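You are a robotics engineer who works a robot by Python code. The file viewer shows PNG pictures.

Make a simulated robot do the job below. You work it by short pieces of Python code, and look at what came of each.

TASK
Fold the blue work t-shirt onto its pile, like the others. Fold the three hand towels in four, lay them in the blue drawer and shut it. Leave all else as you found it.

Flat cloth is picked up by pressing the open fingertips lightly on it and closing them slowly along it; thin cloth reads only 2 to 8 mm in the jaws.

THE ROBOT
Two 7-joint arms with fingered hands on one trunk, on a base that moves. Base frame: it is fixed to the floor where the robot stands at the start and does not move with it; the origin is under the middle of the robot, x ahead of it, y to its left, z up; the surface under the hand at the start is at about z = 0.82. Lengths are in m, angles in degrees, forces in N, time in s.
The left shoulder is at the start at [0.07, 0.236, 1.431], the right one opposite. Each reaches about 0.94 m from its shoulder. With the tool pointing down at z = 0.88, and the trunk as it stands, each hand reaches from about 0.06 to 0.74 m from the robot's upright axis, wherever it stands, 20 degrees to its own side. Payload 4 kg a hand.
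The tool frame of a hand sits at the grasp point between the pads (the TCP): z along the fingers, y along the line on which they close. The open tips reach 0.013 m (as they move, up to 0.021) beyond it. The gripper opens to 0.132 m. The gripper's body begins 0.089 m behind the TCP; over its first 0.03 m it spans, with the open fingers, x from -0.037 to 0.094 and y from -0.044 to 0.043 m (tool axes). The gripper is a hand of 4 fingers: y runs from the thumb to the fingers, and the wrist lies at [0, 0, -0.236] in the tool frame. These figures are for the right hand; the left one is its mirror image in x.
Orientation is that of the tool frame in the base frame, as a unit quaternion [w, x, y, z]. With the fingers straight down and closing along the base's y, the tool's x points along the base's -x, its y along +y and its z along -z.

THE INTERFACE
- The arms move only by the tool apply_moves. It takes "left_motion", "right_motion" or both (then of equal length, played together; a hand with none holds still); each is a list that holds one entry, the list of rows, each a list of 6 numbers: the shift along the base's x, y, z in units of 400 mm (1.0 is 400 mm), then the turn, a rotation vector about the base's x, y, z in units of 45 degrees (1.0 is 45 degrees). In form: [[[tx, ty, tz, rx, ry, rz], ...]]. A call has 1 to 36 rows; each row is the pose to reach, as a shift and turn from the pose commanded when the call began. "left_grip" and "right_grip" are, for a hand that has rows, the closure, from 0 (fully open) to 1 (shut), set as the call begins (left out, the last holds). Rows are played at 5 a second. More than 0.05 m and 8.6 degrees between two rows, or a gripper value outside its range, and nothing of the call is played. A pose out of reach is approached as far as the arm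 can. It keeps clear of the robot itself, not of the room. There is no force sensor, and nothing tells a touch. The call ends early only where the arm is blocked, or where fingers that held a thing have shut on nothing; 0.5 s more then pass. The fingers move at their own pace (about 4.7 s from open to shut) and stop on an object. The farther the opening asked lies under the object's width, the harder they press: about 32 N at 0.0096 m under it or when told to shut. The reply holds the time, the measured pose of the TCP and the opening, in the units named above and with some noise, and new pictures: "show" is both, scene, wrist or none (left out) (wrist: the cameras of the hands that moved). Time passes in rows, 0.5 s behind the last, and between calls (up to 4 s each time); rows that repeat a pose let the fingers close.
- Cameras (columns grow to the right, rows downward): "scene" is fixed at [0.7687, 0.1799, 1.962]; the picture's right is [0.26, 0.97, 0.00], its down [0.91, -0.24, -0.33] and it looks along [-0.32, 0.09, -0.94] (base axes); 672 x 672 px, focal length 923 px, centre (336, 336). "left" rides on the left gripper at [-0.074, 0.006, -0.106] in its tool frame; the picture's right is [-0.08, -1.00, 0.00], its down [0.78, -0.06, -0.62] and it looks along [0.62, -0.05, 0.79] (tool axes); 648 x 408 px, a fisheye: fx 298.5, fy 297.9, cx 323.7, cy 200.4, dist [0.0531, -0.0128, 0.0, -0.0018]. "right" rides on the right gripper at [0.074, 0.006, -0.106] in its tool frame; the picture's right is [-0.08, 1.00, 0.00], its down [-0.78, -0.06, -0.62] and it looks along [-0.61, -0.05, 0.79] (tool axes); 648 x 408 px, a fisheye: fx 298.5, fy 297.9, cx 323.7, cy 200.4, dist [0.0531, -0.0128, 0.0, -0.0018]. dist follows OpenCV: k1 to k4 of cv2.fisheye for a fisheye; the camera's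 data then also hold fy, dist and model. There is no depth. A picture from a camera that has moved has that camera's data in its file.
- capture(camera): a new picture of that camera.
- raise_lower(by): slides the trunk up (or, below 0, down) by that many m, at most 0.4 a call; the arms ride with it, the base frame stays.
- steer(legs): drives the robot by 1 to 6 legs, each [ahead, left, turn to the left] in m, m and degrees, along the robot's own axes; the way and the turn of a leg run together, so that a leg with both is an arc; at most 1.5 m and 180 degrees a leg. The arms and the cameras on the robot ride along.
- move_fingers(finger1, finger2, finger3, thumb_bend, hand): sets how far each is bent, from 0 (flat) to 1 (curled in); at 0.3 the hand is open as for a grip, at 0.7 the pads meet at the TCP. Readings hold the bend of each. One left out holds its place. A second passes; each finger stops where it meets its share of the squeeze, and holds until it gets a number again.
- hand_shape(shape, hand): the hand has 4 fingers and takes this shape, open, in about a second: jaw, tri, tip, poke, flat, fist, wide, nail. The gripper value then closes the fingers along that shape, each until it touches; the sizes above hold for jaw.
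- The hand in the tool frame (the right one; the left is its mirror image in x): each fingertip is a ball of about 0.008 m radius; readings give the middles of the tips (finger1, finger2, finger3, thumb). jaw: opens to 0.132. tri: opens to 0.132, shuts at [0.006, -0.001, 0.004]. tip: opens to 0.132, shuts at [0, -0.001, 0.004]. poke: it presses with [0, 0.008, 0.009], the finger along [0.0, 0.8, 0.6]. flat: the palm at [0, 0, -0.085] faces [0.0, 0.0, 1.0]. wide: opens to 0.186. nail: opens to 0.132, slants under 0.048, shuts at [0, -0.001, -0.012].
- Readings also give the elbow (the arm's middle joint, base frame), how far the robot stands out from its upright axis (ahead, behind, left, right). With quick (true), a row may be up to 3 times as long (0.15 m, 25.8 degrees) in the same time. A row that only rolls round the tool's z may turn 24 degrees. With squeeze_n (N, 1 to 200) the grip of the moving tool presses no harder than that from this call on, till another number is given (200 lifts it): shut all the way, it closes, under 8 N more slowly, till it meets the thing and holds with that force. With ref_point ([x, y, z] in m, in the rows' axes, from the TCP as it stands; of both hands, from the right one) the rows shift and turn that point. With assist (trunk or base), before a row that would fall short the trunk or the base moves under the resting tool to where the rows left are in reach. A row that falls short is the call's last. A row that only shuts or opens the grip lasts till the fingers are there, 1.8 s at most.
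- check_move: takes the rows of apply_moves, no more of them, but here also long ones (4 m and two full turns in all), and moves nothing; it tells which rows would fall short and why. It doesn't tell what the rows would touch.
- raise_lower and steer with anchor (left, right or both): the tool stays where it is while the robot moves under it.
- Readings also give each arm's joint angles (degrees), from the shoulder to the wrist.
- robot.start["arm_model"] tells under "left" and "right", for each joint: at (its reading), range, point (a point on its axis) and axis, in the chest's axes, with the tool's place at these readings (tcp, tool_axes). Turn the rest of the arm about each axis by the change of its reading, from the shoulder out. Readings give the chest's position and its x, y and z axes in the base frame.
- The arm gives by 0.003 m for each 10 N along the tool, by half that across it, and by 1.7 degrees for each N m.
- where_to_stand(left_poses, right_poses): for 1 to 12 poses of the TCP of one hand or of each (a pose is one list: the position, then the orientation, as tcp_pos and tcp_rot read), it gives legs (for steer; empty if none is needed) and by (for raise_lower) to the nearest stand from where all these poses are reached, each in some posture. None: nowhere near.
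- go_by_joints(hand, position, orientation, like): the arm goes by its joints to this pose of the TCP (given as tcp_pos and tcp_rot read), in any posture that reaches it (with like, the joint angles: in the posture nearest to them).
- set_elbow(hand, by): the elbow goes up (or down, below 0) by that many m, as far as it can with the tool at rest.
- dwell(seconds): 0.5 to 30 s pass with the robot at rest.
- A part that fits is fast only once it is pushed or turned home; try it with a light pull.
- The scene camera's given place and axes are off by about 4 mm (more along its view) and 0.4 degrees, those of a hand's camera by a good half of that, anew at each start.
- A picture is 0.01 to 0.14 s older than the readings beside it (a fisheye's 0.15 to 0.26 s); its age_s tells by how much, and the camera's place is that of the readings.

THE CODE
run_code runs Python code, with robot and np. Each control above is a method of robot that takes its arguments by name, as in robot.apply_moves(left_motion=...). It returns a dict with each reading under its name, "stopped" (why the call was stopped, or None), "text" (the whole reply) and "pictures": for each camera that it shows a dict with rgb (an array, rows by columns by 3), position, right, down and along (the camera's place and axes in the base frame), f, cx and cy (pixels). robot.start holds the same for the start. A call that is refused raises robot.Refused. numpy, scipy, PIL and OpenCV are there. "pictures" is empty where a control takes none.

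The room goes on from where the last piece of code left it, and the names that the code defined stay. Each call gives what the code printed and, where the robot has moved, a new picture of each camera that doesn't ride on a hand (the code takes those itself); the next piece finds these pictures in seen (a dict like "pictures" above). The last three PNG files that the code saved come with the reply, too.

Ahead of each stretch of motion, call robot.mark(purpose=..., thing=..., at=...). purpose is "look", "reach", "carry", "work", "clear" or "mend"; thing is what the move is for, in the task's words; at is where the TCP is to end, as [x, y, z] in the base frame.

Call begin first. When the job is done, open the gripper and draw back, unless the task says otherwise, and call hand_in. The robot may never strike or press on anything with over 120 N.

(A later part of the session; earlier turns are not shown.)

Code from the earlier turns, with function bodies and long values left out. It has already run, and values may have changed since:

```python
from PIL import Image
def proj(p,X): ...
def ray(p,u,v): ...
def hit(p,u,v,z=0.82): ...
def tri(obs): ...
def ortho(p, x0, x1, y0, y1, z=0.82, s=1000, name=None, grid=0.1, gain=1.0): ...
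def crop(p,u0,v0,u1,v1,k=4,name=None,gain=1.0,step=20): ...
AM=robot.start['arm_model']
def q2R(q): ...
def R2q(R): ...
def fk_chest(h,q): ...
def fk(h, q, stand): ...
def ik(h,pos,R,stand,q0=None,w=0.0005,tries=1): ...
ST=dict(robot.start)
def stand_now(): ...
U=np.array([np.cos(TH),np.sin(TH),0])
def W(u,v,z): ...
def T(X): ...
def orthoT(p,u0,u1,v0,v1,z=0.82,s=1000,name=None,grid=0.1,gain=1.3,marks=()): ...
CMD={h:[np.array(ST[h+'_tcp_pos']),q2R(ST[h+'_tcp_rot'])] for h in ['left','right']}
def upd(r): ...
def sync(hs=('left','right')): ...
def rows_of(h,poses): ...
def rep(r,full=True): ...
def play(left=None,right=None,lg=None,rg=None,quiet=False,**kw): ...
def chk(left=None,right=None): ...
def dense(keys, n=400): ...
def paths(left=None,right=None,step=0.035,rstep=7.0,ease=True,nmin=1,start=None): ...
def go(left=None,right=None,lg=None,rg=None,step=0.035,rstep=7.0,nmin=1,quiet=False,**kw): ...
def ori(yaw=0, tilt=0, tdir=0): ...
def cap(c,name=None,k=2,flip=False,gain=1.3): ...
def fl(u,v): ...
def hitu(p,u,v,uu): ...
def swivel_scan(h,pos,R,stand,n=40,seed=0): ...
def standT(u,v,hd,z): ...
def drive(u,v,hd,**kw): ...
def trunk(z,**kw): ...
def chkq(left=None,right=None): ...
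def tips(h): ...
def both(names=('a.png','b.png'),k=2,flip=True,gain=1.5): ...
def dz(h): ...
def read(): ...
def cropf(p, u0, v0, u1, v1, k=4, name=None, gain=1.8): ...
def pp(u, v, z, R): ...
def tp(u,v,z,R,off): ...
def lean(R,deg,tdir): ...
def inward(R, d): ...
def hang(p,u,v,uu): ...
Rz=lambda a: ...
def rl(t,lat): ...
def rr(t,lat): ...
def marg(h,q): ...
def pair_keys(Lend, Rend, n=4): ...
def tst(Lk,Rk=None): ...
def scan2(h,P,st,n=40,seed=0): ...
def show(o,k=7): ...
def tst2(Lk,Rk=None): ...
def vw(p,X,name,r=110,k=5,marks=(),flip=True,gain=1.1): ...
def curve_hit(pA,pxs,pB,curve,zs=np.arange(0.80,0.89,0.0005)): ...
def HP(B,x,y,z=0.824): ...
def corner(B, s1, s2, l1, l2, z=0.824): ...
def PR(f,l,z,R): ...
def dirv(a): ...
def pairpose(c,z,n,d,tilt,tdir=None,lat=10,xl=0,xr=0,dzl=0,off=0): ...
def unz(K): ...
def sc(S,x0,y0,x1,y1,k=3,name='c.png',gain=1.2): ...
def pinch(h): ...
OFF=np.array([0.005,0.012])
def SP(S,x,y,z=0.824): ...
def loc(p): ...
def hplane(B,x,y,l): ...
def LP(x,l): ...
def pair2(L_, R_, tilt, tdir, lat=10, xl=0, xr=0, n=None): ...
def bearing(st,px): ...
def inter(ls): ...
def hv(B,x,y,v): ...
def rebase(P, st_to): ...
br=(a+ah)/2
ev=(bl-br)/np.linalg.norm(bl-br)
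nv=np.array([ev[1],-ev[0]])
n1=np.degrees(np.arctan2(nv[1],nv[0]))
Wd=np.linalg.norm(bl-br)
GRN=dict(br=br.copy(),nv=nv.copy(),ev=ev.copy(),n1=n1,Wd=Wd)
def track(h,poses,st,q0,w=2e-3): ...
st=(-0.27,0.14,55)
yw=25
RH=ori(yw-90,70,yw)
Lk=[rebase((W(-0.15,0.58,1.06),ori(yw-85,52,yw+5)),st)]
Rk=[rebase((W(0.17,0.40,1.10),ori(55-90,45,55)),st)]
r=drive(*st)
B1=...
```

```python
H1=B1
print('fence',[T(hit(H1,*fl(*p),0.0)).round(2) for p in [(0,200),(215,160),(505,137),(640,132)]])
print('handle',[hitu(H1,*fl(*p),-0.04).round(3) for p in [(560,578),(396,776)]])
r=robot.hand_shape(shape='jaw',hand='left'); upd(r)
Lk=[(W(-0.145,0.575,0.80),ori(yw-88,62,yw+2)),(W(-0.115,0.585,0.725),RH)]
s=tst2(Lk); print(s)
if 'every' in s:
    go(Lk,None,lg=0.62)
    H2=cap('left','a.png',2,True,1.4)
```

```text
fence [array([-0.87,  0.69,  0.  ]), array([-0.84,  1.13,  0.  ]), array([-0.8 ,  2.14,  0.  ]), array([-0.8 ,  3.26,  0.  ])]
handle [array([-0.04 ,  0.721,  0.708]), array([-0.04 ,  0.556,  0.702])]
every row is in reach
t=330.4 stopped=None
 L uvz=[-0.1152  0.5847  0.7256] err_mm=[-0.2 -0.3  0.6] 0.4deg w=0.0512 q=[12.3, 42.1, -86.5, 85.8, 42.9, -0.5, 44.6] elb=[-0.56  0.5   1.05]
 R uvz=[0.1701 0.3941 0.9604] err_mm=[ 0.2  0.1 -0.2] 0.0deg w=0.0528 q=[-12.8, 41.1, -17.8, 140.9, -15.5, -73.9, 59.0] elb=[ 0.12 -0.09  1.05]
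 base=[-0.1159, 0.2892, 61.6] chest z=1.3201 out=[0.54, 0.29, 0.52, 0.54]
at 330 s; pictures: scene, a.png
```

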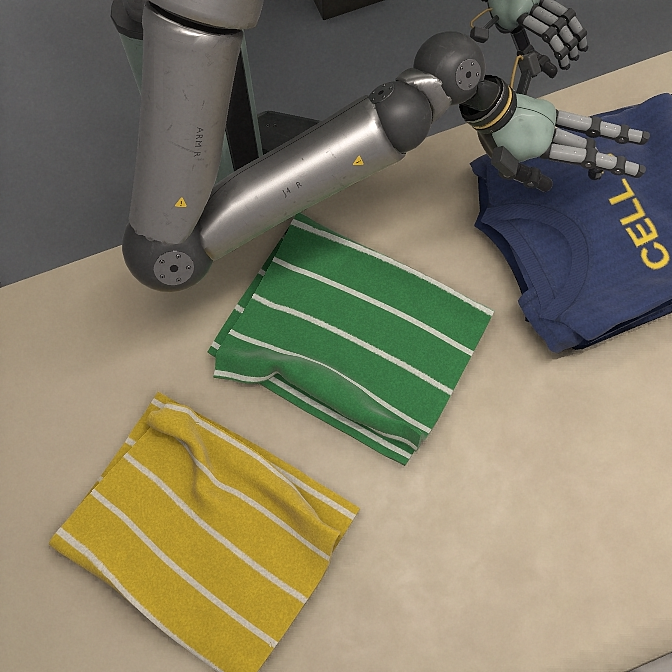

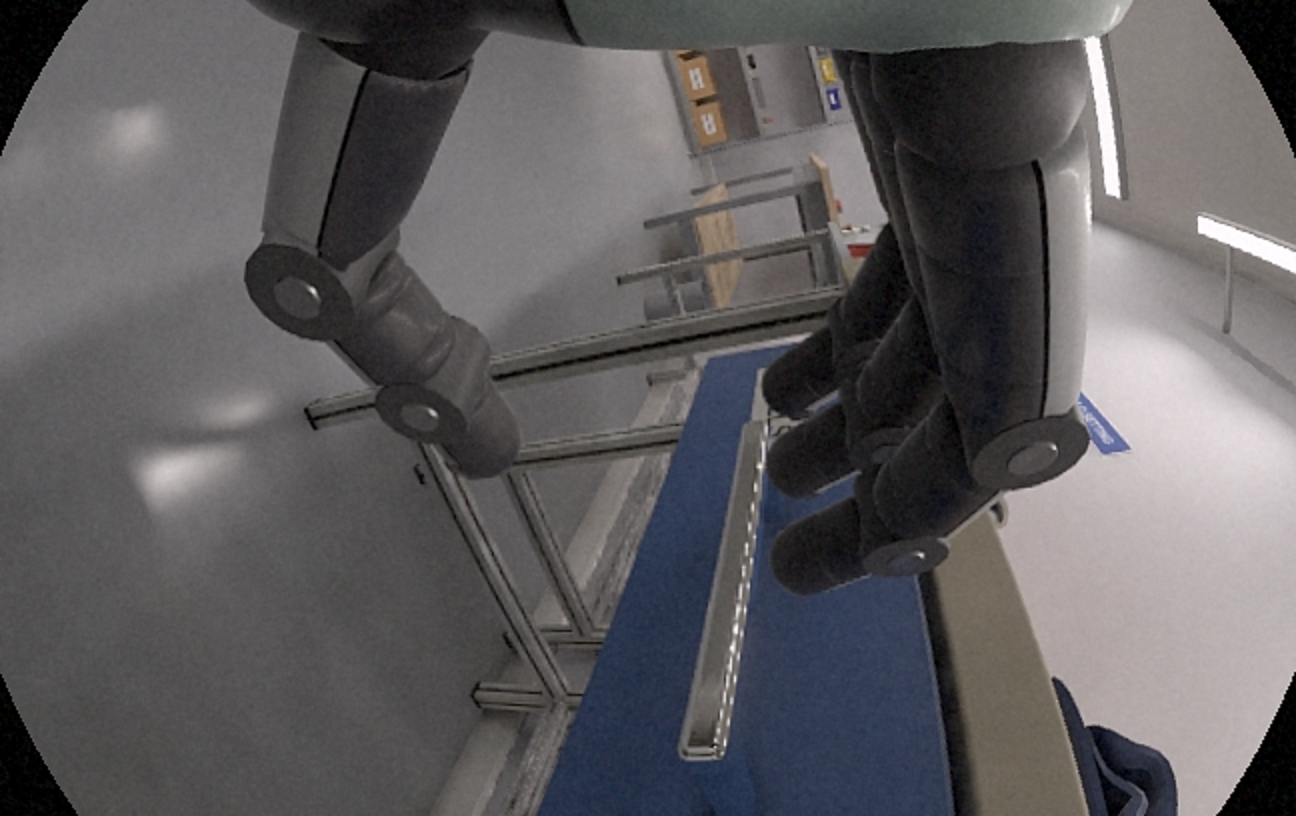

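```python
for nm,a,b in [('far end',(557,576),(755,421)),('near end',(394,776),(703,754)),('front far bottom',(648,482),(708,358))]:
    X,e=tri([(H1,*fl(*a)),(H2,*fl(*b))]); print(nm,T(X).round(4),e)
print('bar width',hitu(H2,*fl(680,748),-0.045).round(4),hitu(H2,*fl(727,750),-0.045).round(4))
for uu in (0.0,-0.005): print('front',uu,[hitu(H2,*fl(*p),uu).round(3) for p in [(540,812),(600,655),(708,358),(950,812),(920,580)]],[hitu(H1,*fl(*p),uu).round(3) for p in [(392,812),(600,545),(648,482),(586,632)]])
print('table edge',[hitu(H2,*fl(*p),-0.012).round(3) for p in [(1085,812),(1000,535),(975,812),(935,580)]])
cropf_=Image.open('a.png').crop((640,640,800,816)).resize((800,880),Image.BICUBIC); cropf_.save('a.png')
im=(255*(H1['rgb']/255.)**(1/1.5)).astype(np.uint8); Image.fromarray(im).resize((1296,816),Image.BICUBIC).rotate(180).crop((360,540,640,816)).resize((1120,1104),Image.BICUBIC).save('b.png')
```

```text
far end [-0.0546  0.7026  0.7292] [array([0.4, 1.4]), array([-0.4, -2.1])]
near end [-0.0546  0.5475  0.7293] [array([-0.1,  0.6]), array([ 0. , -1.3])]
front far bottom [-0.0083  0.9194  0.6673] [array([0.1, 0.2]), array([-0.1, -0.3])]
bar width [-0.045   0.5556  0.72  ] [-0.045   0.5552  0.7318]
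front 0.0 [array([0.   , 0.554, 0.661]), array([-0.   ,  0.626,  0.661]), array([-0.   ,  0.943,  0.662]), array([-0.   ,  0.558,  0.787]), array([-0.   ,  0.656,  0.789])] [array([-0.   ,  0.553,  0.646]), array([-0.   ,  0.832,  0.65 ]), array([-0.   ,  0.939,  0.653]), array([-0.   ,  0.712,  0.709])]
front -0.005 [array([-0.005,  0.552,  0.664]), array([-0.005,  0.622,  0.664]), array([-0.005,  0.93 ,  0.665]), array([-0.005,  0.555,  0.787]), array([-0.005,  0.651,  0.788])] [array([-0.005,  0.551,  0.656]), array([-0.005,  0.822,  0.66 ]), array([-0.005,  0.926,  0.662]), array([-0.005,  0.705,  0.716])]
table edge [array([-0.012,  0.546,  0.822]), array([-0.012,  0.662,  0.822]), array([-0.012,  0.551,  0.792]), array([-0.012,  0.642,  0.793])]
at 330 s; pictures: a.png, b.png
```

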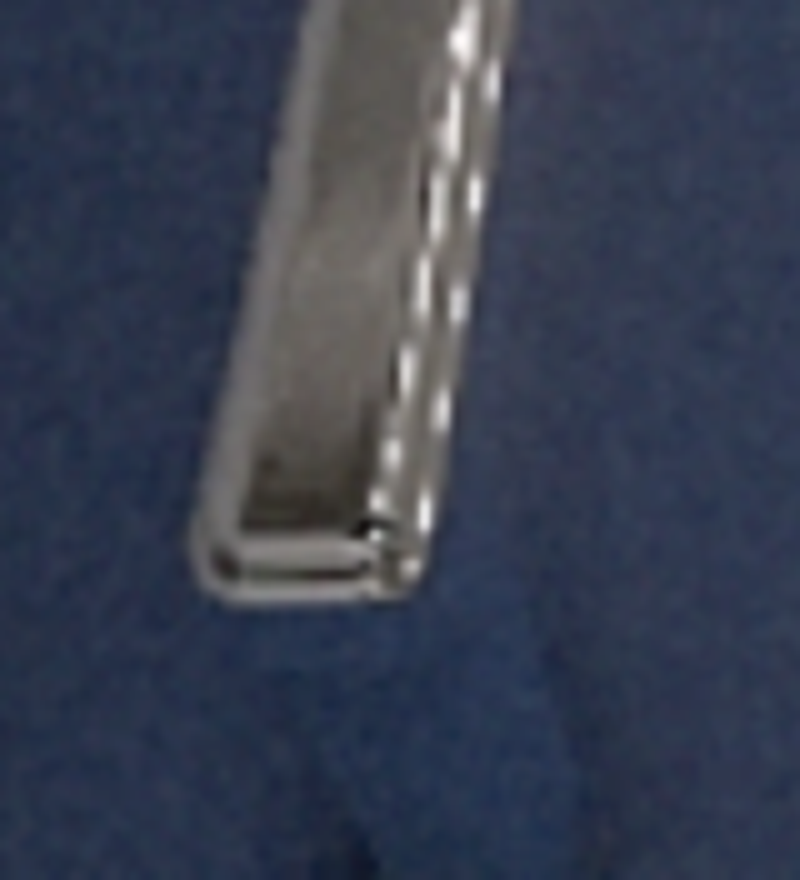

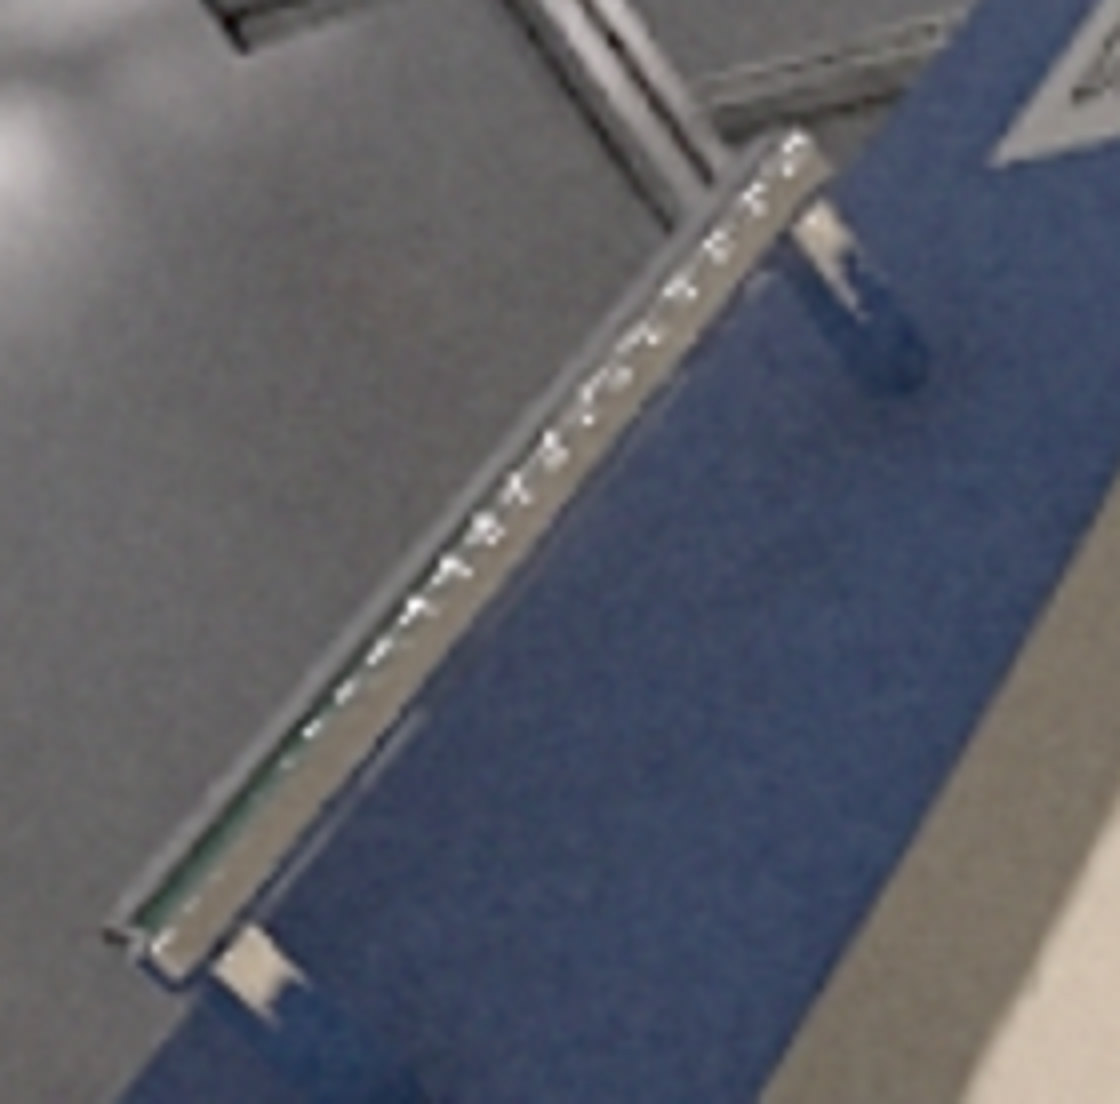

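```python
RH=ori(18-90,76,18)
Lk=[pp(-0.075,0.612,0.729,RH),pp(-0.034,0.626,0.725,RH)]
s=tst2(Lk+[pp(-0.2,0.626,0.725,RH),pp(-0.38,0.626,0.725,RH)]); print(s)
if 'every' in s:
    go(Lk,None,step=0.025)
    print(tips('left').round(3))
    H3=cap('left','a.png',2,True,1.4)
```

```text
every row is in reach
t=331.9 stopped=None
 L uvz=[-0.0404  0.6242  0.7261] err_mm=[-1.8 -0.3 -0.1] 0.5deg w=0.0512 q=[19.2, 33.4, -83.8, 70.0, 35.7, 11.9, 49.2] elb=[-0.5   0.51  1.03]
 R uvz=[0.1695 0.3942 0.9607] err_mm=[-0.4  0.1  0.1] 0.1deg w=0.0528 q=[-12.8, 41.2, -17.8, 140.9, -15.5, -73.9, 59.1] elb=[ 0.12 -0.09  1.05]
 base=[-0.116, 0.2892, 61.7] chest z=1.3201 out=[0.57, 0.29, 0.48, 0.54]
[[-0.021  0.607  0.756]
 [-0.029  0.628  0.757]
 [-0.037  0.651  0.757]
 [-0.045  0.623  0.691]]
at 332 s; pictures: scene, a.png
```

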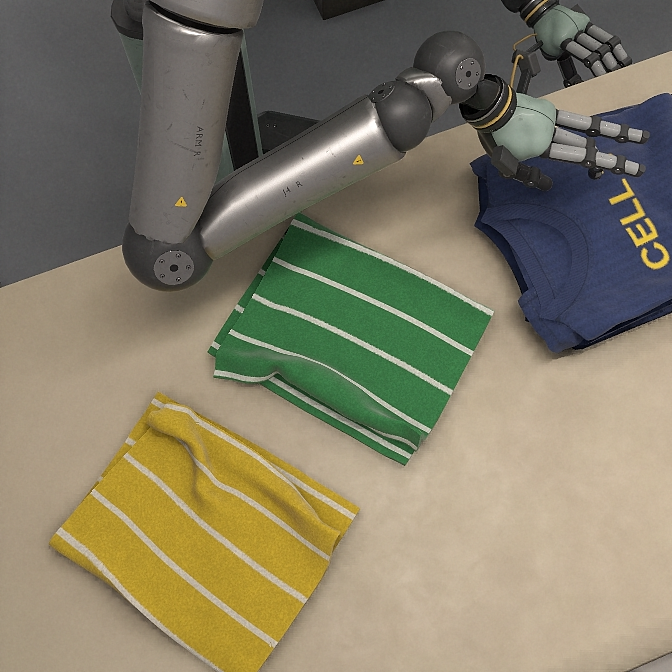

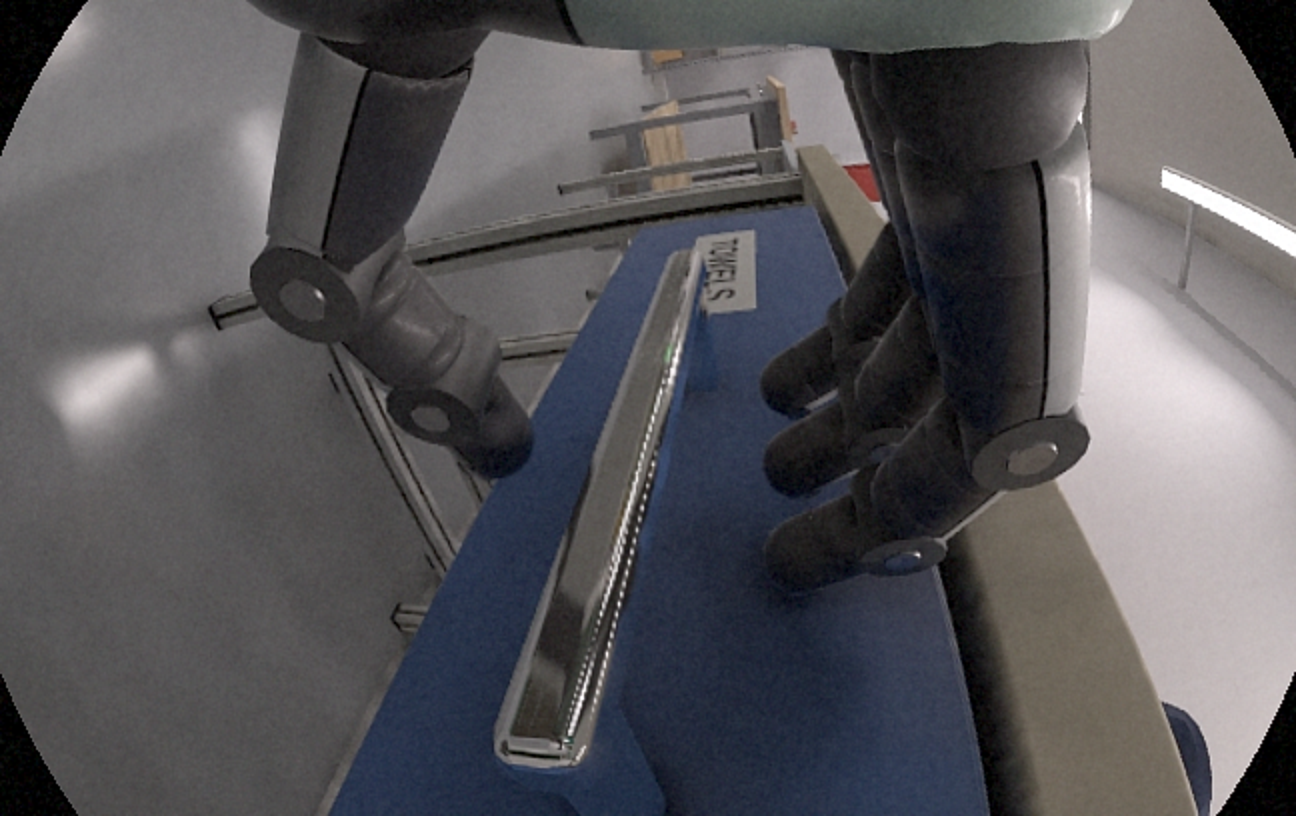

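```python
P=pp(-0.035,0.626,0.726,RH)
play([P]*9,None,lg=1.0,squeeze_n=22); print(tips('left').round(3))
robot.mark(purpose='work',thing='blue drawer',at=[float(x) for x in W(-0.34,0.626,0.726)])
r=go([pp(-0.235,0.626,0.726,RH)],None,step=0.022)
H3=cap('left','a.png',2,True,1.4); B2=cap('right','b.png',2,True,1.4)
```

```text
t=334.9 stopped=None
 L uvz=[-0.0378  0.6245  0.726 ] err_mm=[ 1.8 -0.  -1.2] 0.3deg w=0.0 q=[20.3, 33.6, -85.6, 70.1, 36.6, 11.1, 50.0] elb=[-0.5   0.52  1.03]
 R uvz=[0.1708 0.3937 0.9601] err_mm=[ 1.  -0.3 -0.5] 0.0deg w=0.0528 q=[-12.9, 41.1, -17.7, 141.0, -15.6, -73.9, 59.0] elb=[ 0.12 -0.09  1.05]
 base=[-0.1158, 0.2892, 61.6] chest z=1.3199 out=[0.56, 0.29, 0.48, 0.54]
[[-0.029  0.603  0.724]
 [-0.032  0.627  0.73 ]
 [-0.039  0.649  0.733]
 [-0.038  0.625  0.718]]
t=337.6 stopped=None
 L uvz=[-0.2383  0.626   0.7255] err_mm=[ 1.4  1.5 -1.7] 0.4deg w=0.0 q=[7.4, 51.4, -84.4, 74.5, 48.3, 25.1, 55.9] elb=[-0.61  0.51  1.08]
 R uvz=[0.17   0.3943 0.9604] err_mm=[ 0.1  0.3 -0.2] 0.0deg w=0.0528 q=[-13.0, 40.8, -17.5, 140.9, -15.8, -73.9, 58.9] elb=[ 0.12 -0.09  1.05]
 base=[-0.1159, 0.2892, 61.6] chest z=1.3198 out=[0.54, 0.29, 0.56, 0.53]
at 338 s; pictures: scene, a.png, b.png
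```

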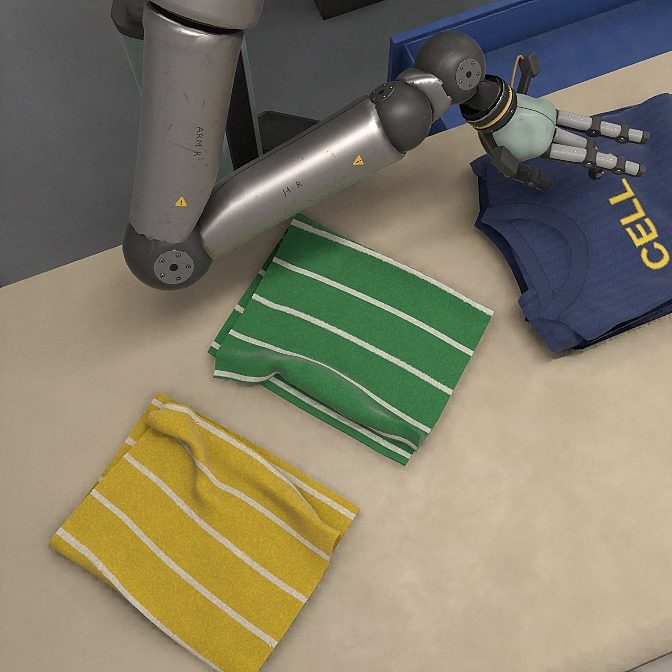

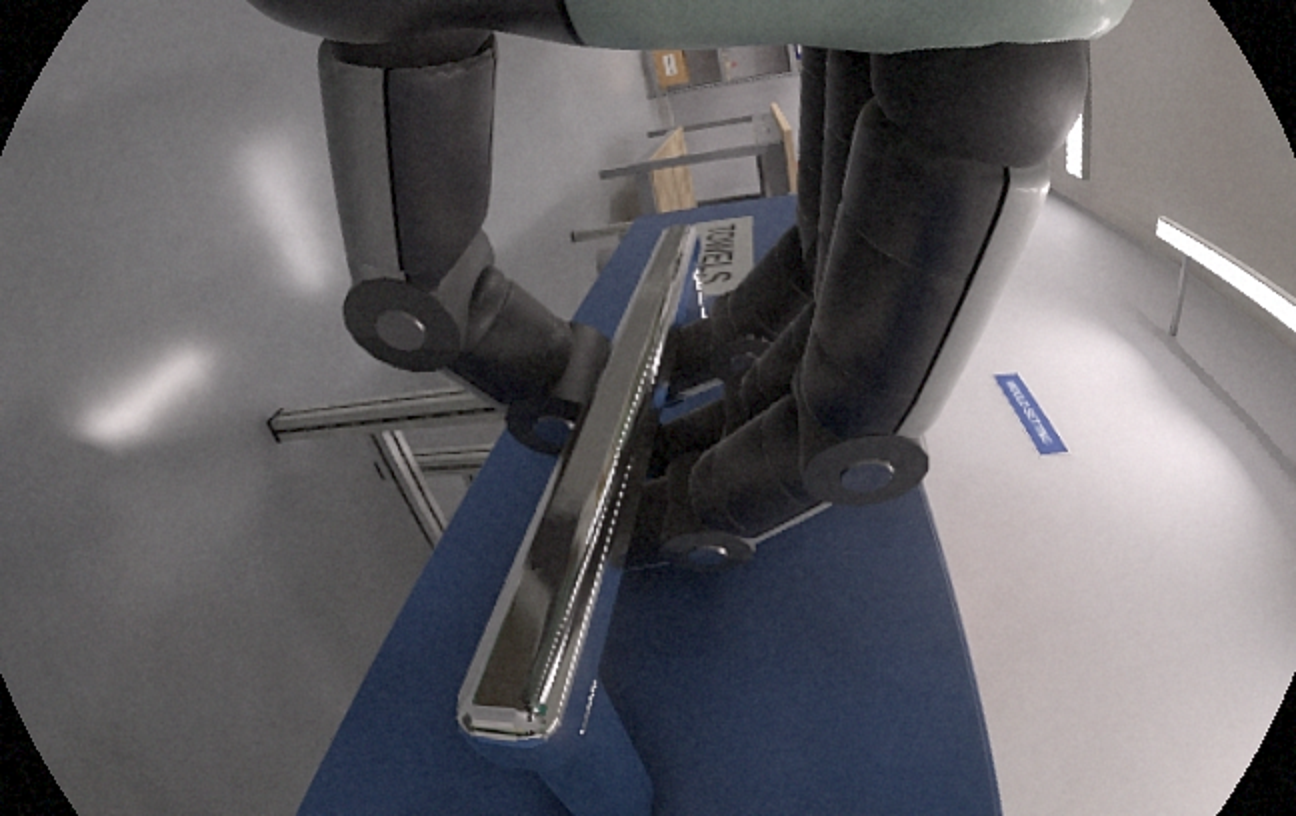

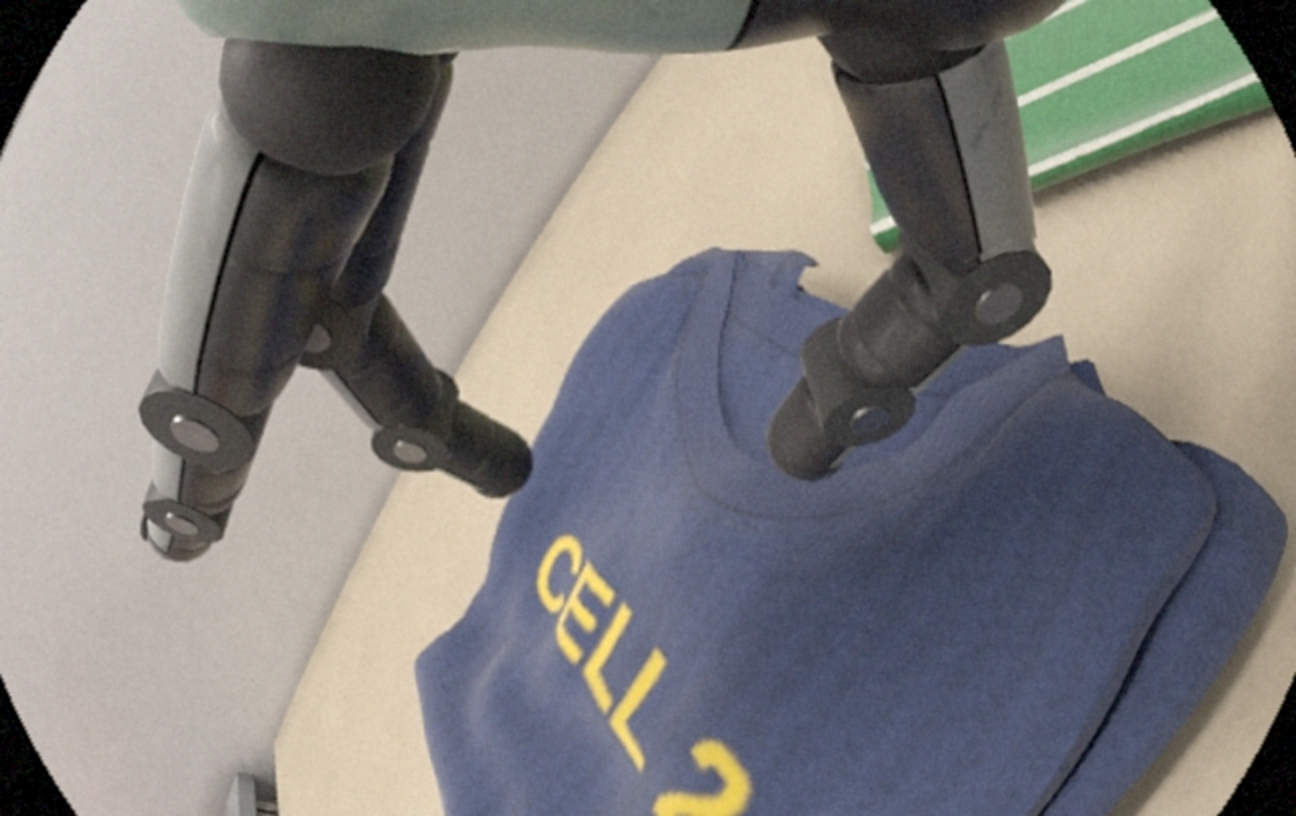

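```python
for uu in (-0.305,-0.345,-0.385,-0.415):
    r=go([pp(uu,0.626,0.726,RH)],None,step=0.014,lg=1.0,squeeze_n=9,quiet=True)
    e=(np.array(ST['left_tcp_pos'])-CMD['left'][0])@U*1000
    print(uu,round(e,1),ST['left_grip_width'],ST['stands out'],T(ST['left_elbow']).round(2),r['stopped'])
    if r['stopped'] or e>4 or T(ST['left_elbow'])[0]<-0.72: break
H3=cap('left','a.png',2,True,1.4)
```

```text
-0.305 1.5 0.0 [0.54, 0.29, 0.57, 0.54] [-0.63  0.5   1.09] None
-0.345 0.8 0.0 [0.54, 0.29, 0.58, 0.54] [-0.64  0.49  1.1 ] None
-0.385 8.1 0.0 [0.54, 0.29, 0.57, 0.54] [-0.65  0.48  1.09] None
at 342 s; pictures: scene, a.png
```

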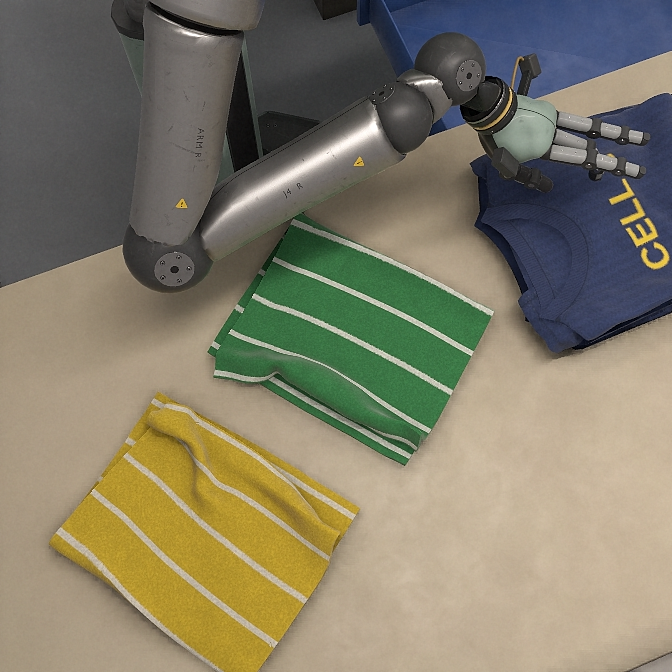

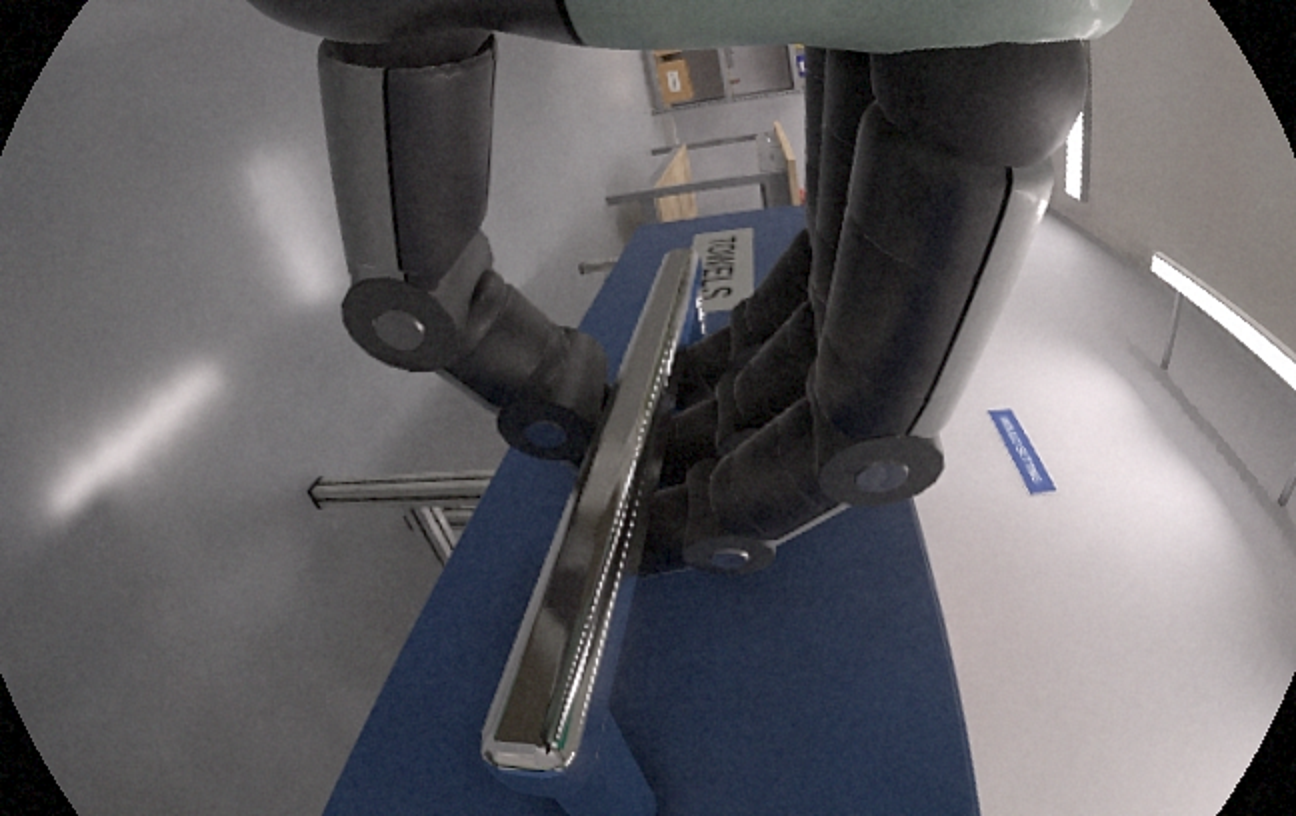

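```python
robot.mark(purpose='clear',thing='blue drawer handle',at=[float(x) for x in W(-0.2,0.58,0.97)])
P=pp(-0.373,0.626,0.726,RH)
play([P]*6,None,lg=0.68,squeeze_n=14,quiet=True); print(ST['left_grip_width'],tips('left').round(3))
Lk=[pp(-0.425,0.61,0.735,RH),pp(-0.42,0.59,0.85,ori(25-90,55,25)),pp(-0.30,0.58,0.96,ori(50-90,32,50))]
s=tst2(Lk); print(s)
if 'every' in s:
    go(Lk,None)
    H4=cap('left','a.png',2,True,1.5)
```

```text
0.0393 [[-0.361  0.607  0.75 ]
 [-0.368  0.63   0.752]
 [-0.374  0.652  0.754]
 [-0.382  0.624  0.697]]
left hand would fall short: row 10, 11, 12 (row 10: joint 4 at its end (1 is at the shoulder); short by 0.031 m and 5.0 degrees; the last pose is in reach with the trunk moved by 0.1 m; with assist the robot looks for a place from which the rows are in reach)
at 344 s; pictures: scene
```

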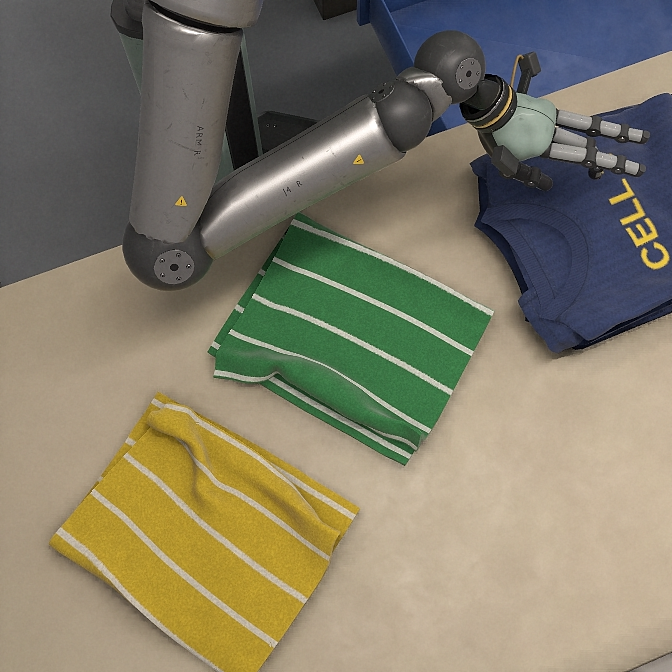

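```python
st=(-0.30,0.05,8)
br,nv,ev,n1,Wd=[GRN[k] for k in ('br','nv','ev','n1','Wd')]
n2=n1+90
def f2(xl,xr,l,z,lat=16,tilt=0,tdir=None,lr=None,latr=None):
    # both hands on the centre line of the half-folded towel, closing along ev
    Rl=lean(lean(ori(n2-90),lat,n2-90),tilt,n2 if tdir is None else tdir); Rr=lean(lean(ori(n2-90),lat if latr is None else latr,n2+90),tilt,n2 if tdir is None else tdir)
    return pp(*LP(xl,l),z,Rl),pp(*LP(xr,l if lr is None else lr),z,Rr)
PL,PR_=f2(-0.235,-0.05,Wd/2-0.01,0.96,lat=12,tilt=25,tdir=15)
PL,PR_=rebase(PL,st),rebase(PR_,st); print(T(PL[0]),T(PR_[0]))
Lk=[pp(-0.425,0.61,0.735,RH),pp(-0.41,0.62,0.83,ori(30-90,62,30)),pp(-0.27,0.61,0.92,ori(55-90,42,45)),PL]
print(tst2(Lk,[PR_]))
```

```text
[-0.06418641  0.54573798  0.96426804] [0.12175906 0.52542371 0.96459699]
left hand would fall short: row 15, 16, 17, 18 (row 15: joint 4, 5, 7 at its end (1 is at the shoulder); short by 0.035 m and 4.0 degrees)
at 344 s; pictures: scene
```

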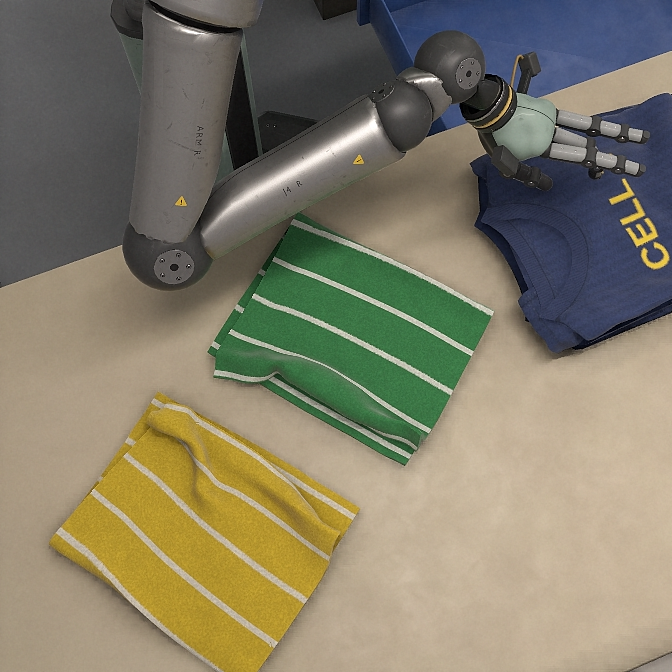

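```python
go([pp(-0.425,0.61,0.735,RH)],None,quiet=True)
trunk(1.43)
for tl in (25,35):
    PL,PR_=f2(-0.235,-0.05,Wd/2-0.01,0.96,lat=12,tilt=tl,tdir=15)
    PL,PR_=rebase(PL,st),rebase(PR_,st)
    Lk=[pp(-0.39,0.61,0.89,ori(32-90,60,32)),pp(-0.25,0.60,0.94,ori(58-90,42,45)),PL]
    s=tst2(Lk,[PR_]); print(s)
    if 'every' in s: break
if 'every' in s:
    robot.mark(purpose='reach',thing='green hand towel',at=[float(x) for x in W(0.2,0.1,0.835)])
    go(Lk,[PR_])
    H4=cap('left','a.png',2,True,1.5); B2=cap('right','b.png',2,True,1.5)
```

```text
t=347.0 stopped=None
 L uvz=[-0.429   0.6102  0.8451] err_mm=[0. 0. 0.] 0.0deg w=0.0416 q=[-10.4, 55.7, -77.0, 58.3, 69.0, 41.8, 74.7] elb=[-0.66  0.46  1.21]
 R uvz=[0.1698 0.3948 1.0695] err_mm=[0. 0. 0.] 0.0deg w=0.0528 q=[-12.6, 41.1, -17.7, 140.7, -16.3, -73.9, 59.7] elb=[ 0.12 -0.09  1.16]
 base=[-0.1158, 0.2892, 61.6] chest z=1.4296 out=[0.54, 0.29, 0.59, 0.54]
every row is in reach
t=352.6 stopped=None
 L uvz=[-0.0635  0.545   0.9654] err_mm=[ 0.6 -0.8  1.1] 0.3deg w=0.0416 q=[6.9, 25.9, -39.6, 121.2, -43.0, -78.2, 117.4] elb=[-0.5   0.46  1.11]
 R uvz=[0.1229 0.5253 0.9647] err_mm=[ 1.  -0.1  0.1] 0.3deg w=0.0528 q=[37.7, 33.0, -49.6, 100.6, -73.1, -44.2, 94.4] elb=[0.21 0.13 1.2 ]
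 base=[-0.1159, 0.2892, 61.6] chest z=1.4298 out=[0.64, 0.29, 0.45, 0.49]
at 353 s; pictures: scene, a.png, b.png
```

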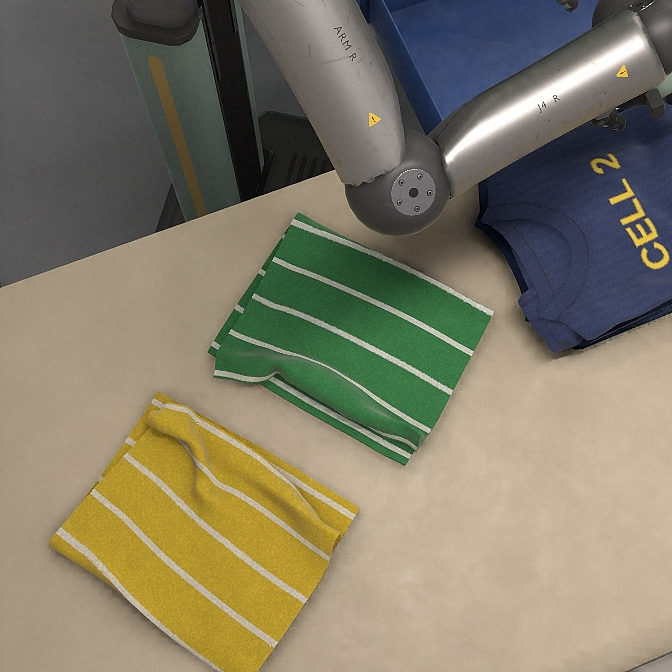

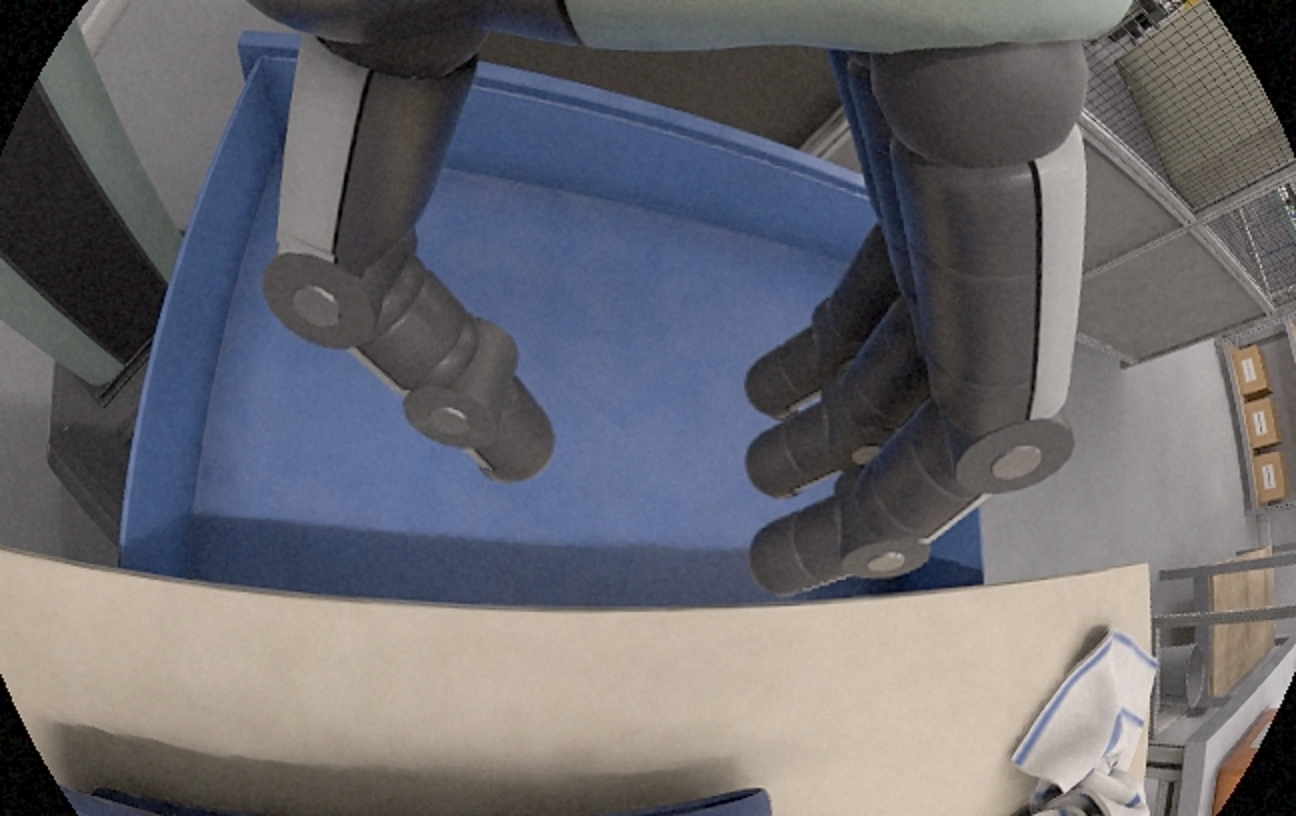

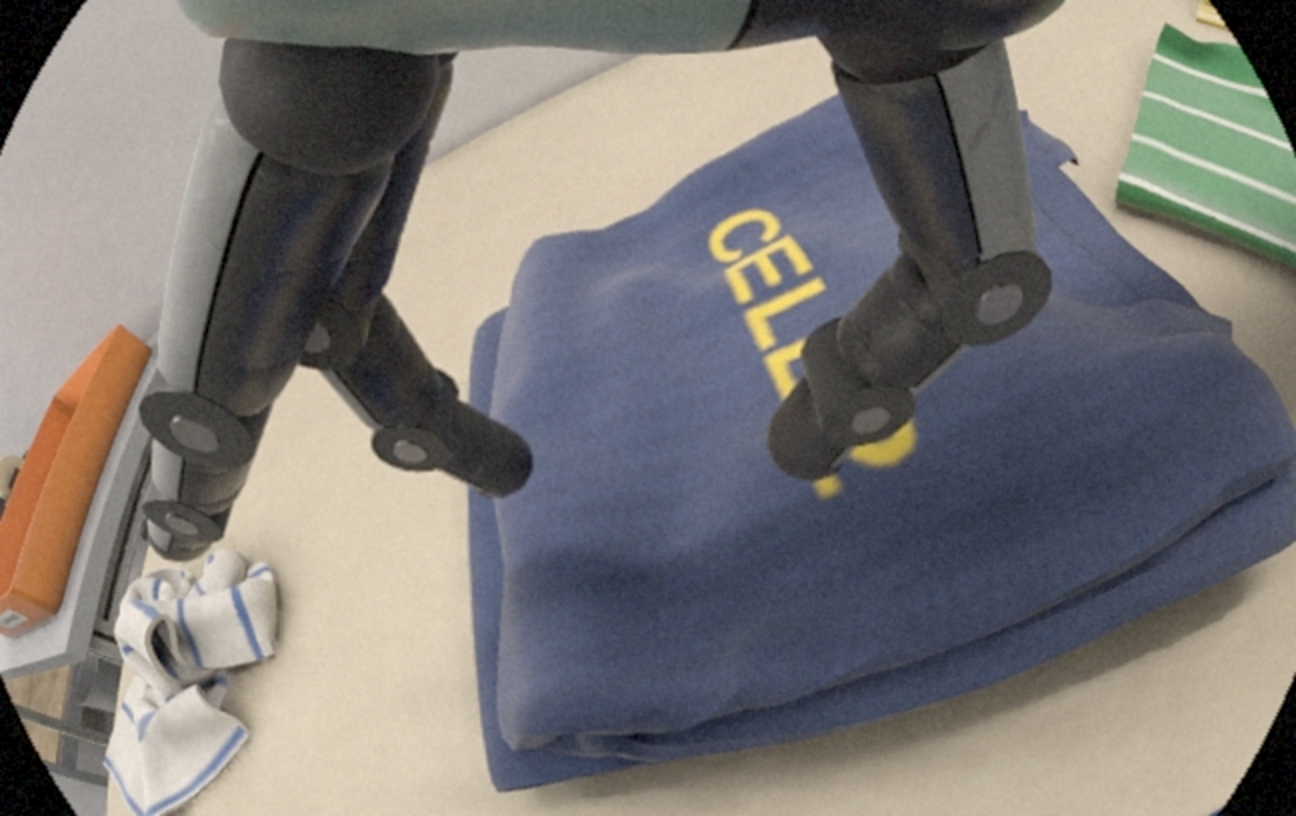

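```python
S=cap('scene')
def H3D(B,x,y,z): return T(hit(B,*fl(x,y),z)).round(3)
print(T(H4['position']))
print('front top z .788',[H3D(H4,*p,0.788) for p in [(240,32),(243,45),(480,60),(480,76),(700,118),(700,128),(860,172)]])
for z in (0.765,0.775,0.785): print('rim',z,[H3D(H4,*p,z) for p in [(262,58),(480,88),(700,137),(120,560),(127,560),(175,280),(983,580),(980,512)]])
for z in (0.67,0.68,0.69): print('floor',z,[H3D(H4,*p,z) for p in [(450,170),(650,205),(850,258),(192,570),(225,330),(278,160)]])
print('scene',[T(hit(S,*p,z)).round(3)-[*OFF,0] for p,z in [((392,13),0.68),((440,110),0.68),((385,45),0.775),((415,140),0.775)]])
print('table edge',[H3D(H4,*p,0.82) for p in [(100,570),(640,610),(1148,563)]])
```

```text
[-0.0365051   0.49873067  1.0825    ]
front top z .788 [array([-0.349,  0.329,  0.788]), array([-0.336,  0.337,  0.788]), array([-0.35 ,  0.495,  0.788]), array([-0.335,  0.498,  0.788]), array([-0.345,  0.655,  0.788]), array([-0.335,  0.654,  0.788]), array([-0.346,  0.803,  0.788])]
rim 0.765 [array([-0.348,  0.343,  0.765]), array([-0.346,  0.499,  0.765]), array([-0.349,  0.666,  0.765]), array([-0.022,  0.338,  0.765]), array([-0.022,  0.342,  0.765]), array([-0.176,  0.341,  0.765]), array([-0.016,  0.916,  0.765]), array([-0.072,  0.918,  0.765])]
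rim 0.775 [array([-0.338,  0.348,  0.775]), array([-0.336,  0.499,  0.775]), array([-0.339,  0.661,  0.775]), array([-0.022,  0.343,  0.775]), array([-0.023,  0.347,  0.775]), array([-0.171,  0.346,  0.775]), array([-0.017,  0.903,  0.775]), array([-0.071,  0.905,  0.775])]
rim 0.785 [array([-0.329,  0.353,  0.785]), array([-0.327,  0.499,  0.785]), array([-0.329,  0.655,  0.785]), array([-0.023,  0.348,  0.785]), array([-0.023,  0.352,  0.785]), array([-0.167,  0.351,  0.785]), array([-0.018,  0.89 ,  0.785]), array([-0.07 ,  0.891,  0.785])]
floor 0.67 [array([-0.341,  0.488,  0.67 ]), array([-0.345,  0.663,  0.67 ]), array([-0.344,  0.886,  0.67 ]), array([-0.017,  0.345,  0.67 ]), array([-0.183,  0.344,  0.67 ]), array([-0.33 ,  0.347,  0.67 ])]
floor 0.68 [array([-0.334,  0.489,  0.68 ]), array([-0.337,  0.659,  0.68 ]), array([-0.336,  0.877,  0.68 ]), array([-0.018,  0.349,  0.68 ]), array([-0.179,  0.347,  0.68 ]), array([-0.323,  0.351,  0.68 ])]
floor 0.69 [array([-0.327,  0.489,  0.69 ]), array([-0.33 ,  0.655,  0.69 ]), array([-0.329,  0.868,  0.69 ]), array([-0.018,  0.352,  0.69 ]), array([-0.176,  0.351,  0.69 ]), array([-0.316,  0.355,  0.69 ])]
scene [array([-0.326,  0.383,  0.68 ]), array([-0.124,  0.381,  0.68 ]), array([-0.208,  0.315,  0.775]), array([-0.039,  0.292,  0.775])]
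table edge [array([-0.019,  0.356,  0.82 ]), array([-0.017,  0.599,  0.82 ]), array([-0.011,  1.134,  0.82 ])]
at 353 s; pictures: none, as the robot has not moved
```

```python
def yp(uL,uR,v,z,tl,tr,ll,lr,yl=0,yr=0,n=90):
    return pp(uL,v,z,lean(lean(ori(n-90+yl),ll,n-90),tl,n)),pp(uR,v,z,lean(lean(ori(n-90+yr),lr,n+90),tr,n))
for d,tl,tr,ll,lr,yl,yr in [(0.15,30,30,20,20,0,0),(0.15,30,30,15,15,0,0),(0.15,30,30,20,0,0,0),(0.15,20,45,20,0,0,0),(0.15,45,20,20,0,0,0),(0.15,30,30,15,0,15,15),(0.165,30,30,15,0,0,0),(0.18,30,30,12,0,0,0),(0.18,30,30,10,10,0,0)]:
    a,b=yp(-0.06,-0.06+d,0.56,0.96,tl,tr,ll,lr,yl,yr)
    cl=a[0]+a[1].apply([-0.074,0.006,-0.106]); cr=b[0]+b[1].apply([0.074,0.006,-0.106])
    print(d,tl,tr,ll,lr,yl,yr,'cam gap',T(cr)[0]-T(cl)[0],round(np.linalg.norm(cl-cr),3),tst2([a],[b])[:140])
```

```text
0.15 30 30 20 20 0 0 cam gap 0.086853963941984 0.087 every row is in reach
0.15 30 30 15 15 0 0 cam gap 0.0645008057219775 0.065 every row is in reach
0.15 30 30 20 0 0 0 cam gap 0.044426981970991965 0.048 every row is in reach
0.15 20 45 20 0 0 0 cam gap 0.044426981970991986 0.07 every row is in reach
0.15 45 20 20 0 0 0 cam gap 0.04442698197099203 0.072 every row is in reach
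0.15 30 30 15 0 15 15 cam gap 0.03815454865034937 0.056 every row is in reach
0.165 30 30 15 0 0 0 cam gap 0.048250402860988695 0.051 every row is in reach
0.18 30 30 12 0 0 0 cam gap 0.056695275226469596 0.058 every row is in reach
0.18 30 30 10 10 0 0 cam gap 0.07279834799625168 0.073 every row is in reach
at 353 s; pictures: scene
```

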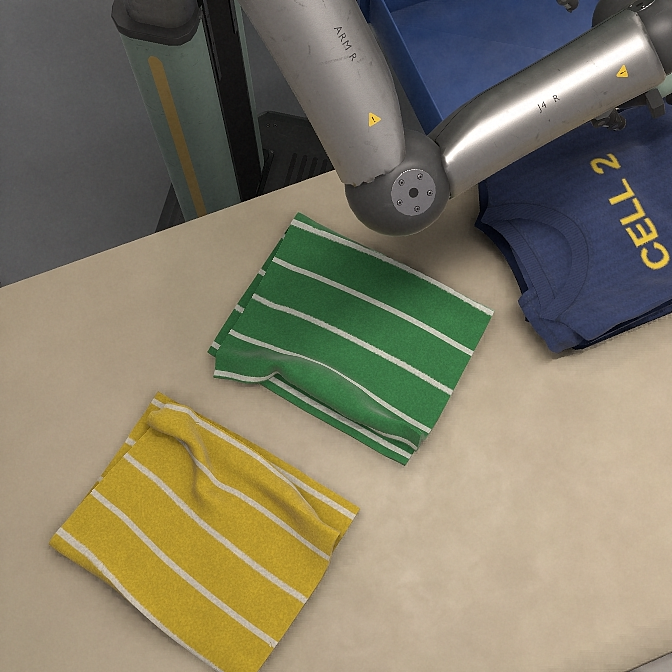

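```python
r=robot.hand_shape(shape='tip',hand='left'); upd(r)
r=drive(*st)
B1,B2=both(gain=1.4); S=cap('scene'); bk=sc(S,150,100,550,500,k=3,gain=1.5)
```

```text
t=356.2 stopped=None
 L uvz=[0.1399 0.1742 0.9652] err_mm=[0. 0. 0.] 0.0deg w=0.1313 q=[6.9, 25.9, -39.6, 121.2, -43.0, -78.2, 117.4] elb=[-0.22  0.43  1.11]
 R uvz=[0.253  0.0242 0.9648] err_mm=[0. 0. 0.] 0.0deg w=0.0528 q=[37.8, 33.0, -49.6, 100.6, -73.1, -44.2, 94.3] elb=[ 0.03 -0.31  1.2 ]
 base=[-0.1324, 0.1921, 14.7] chest z=1.43 out=[0.64, 0.29, 0.45, 0.49]
 leg [ -0.072  -0.067 -46.8  ] stand uv [-0.302  0.047  0.   ] 7.9
at 356 s; pictures: scene, a.png, b.png, c.png
```

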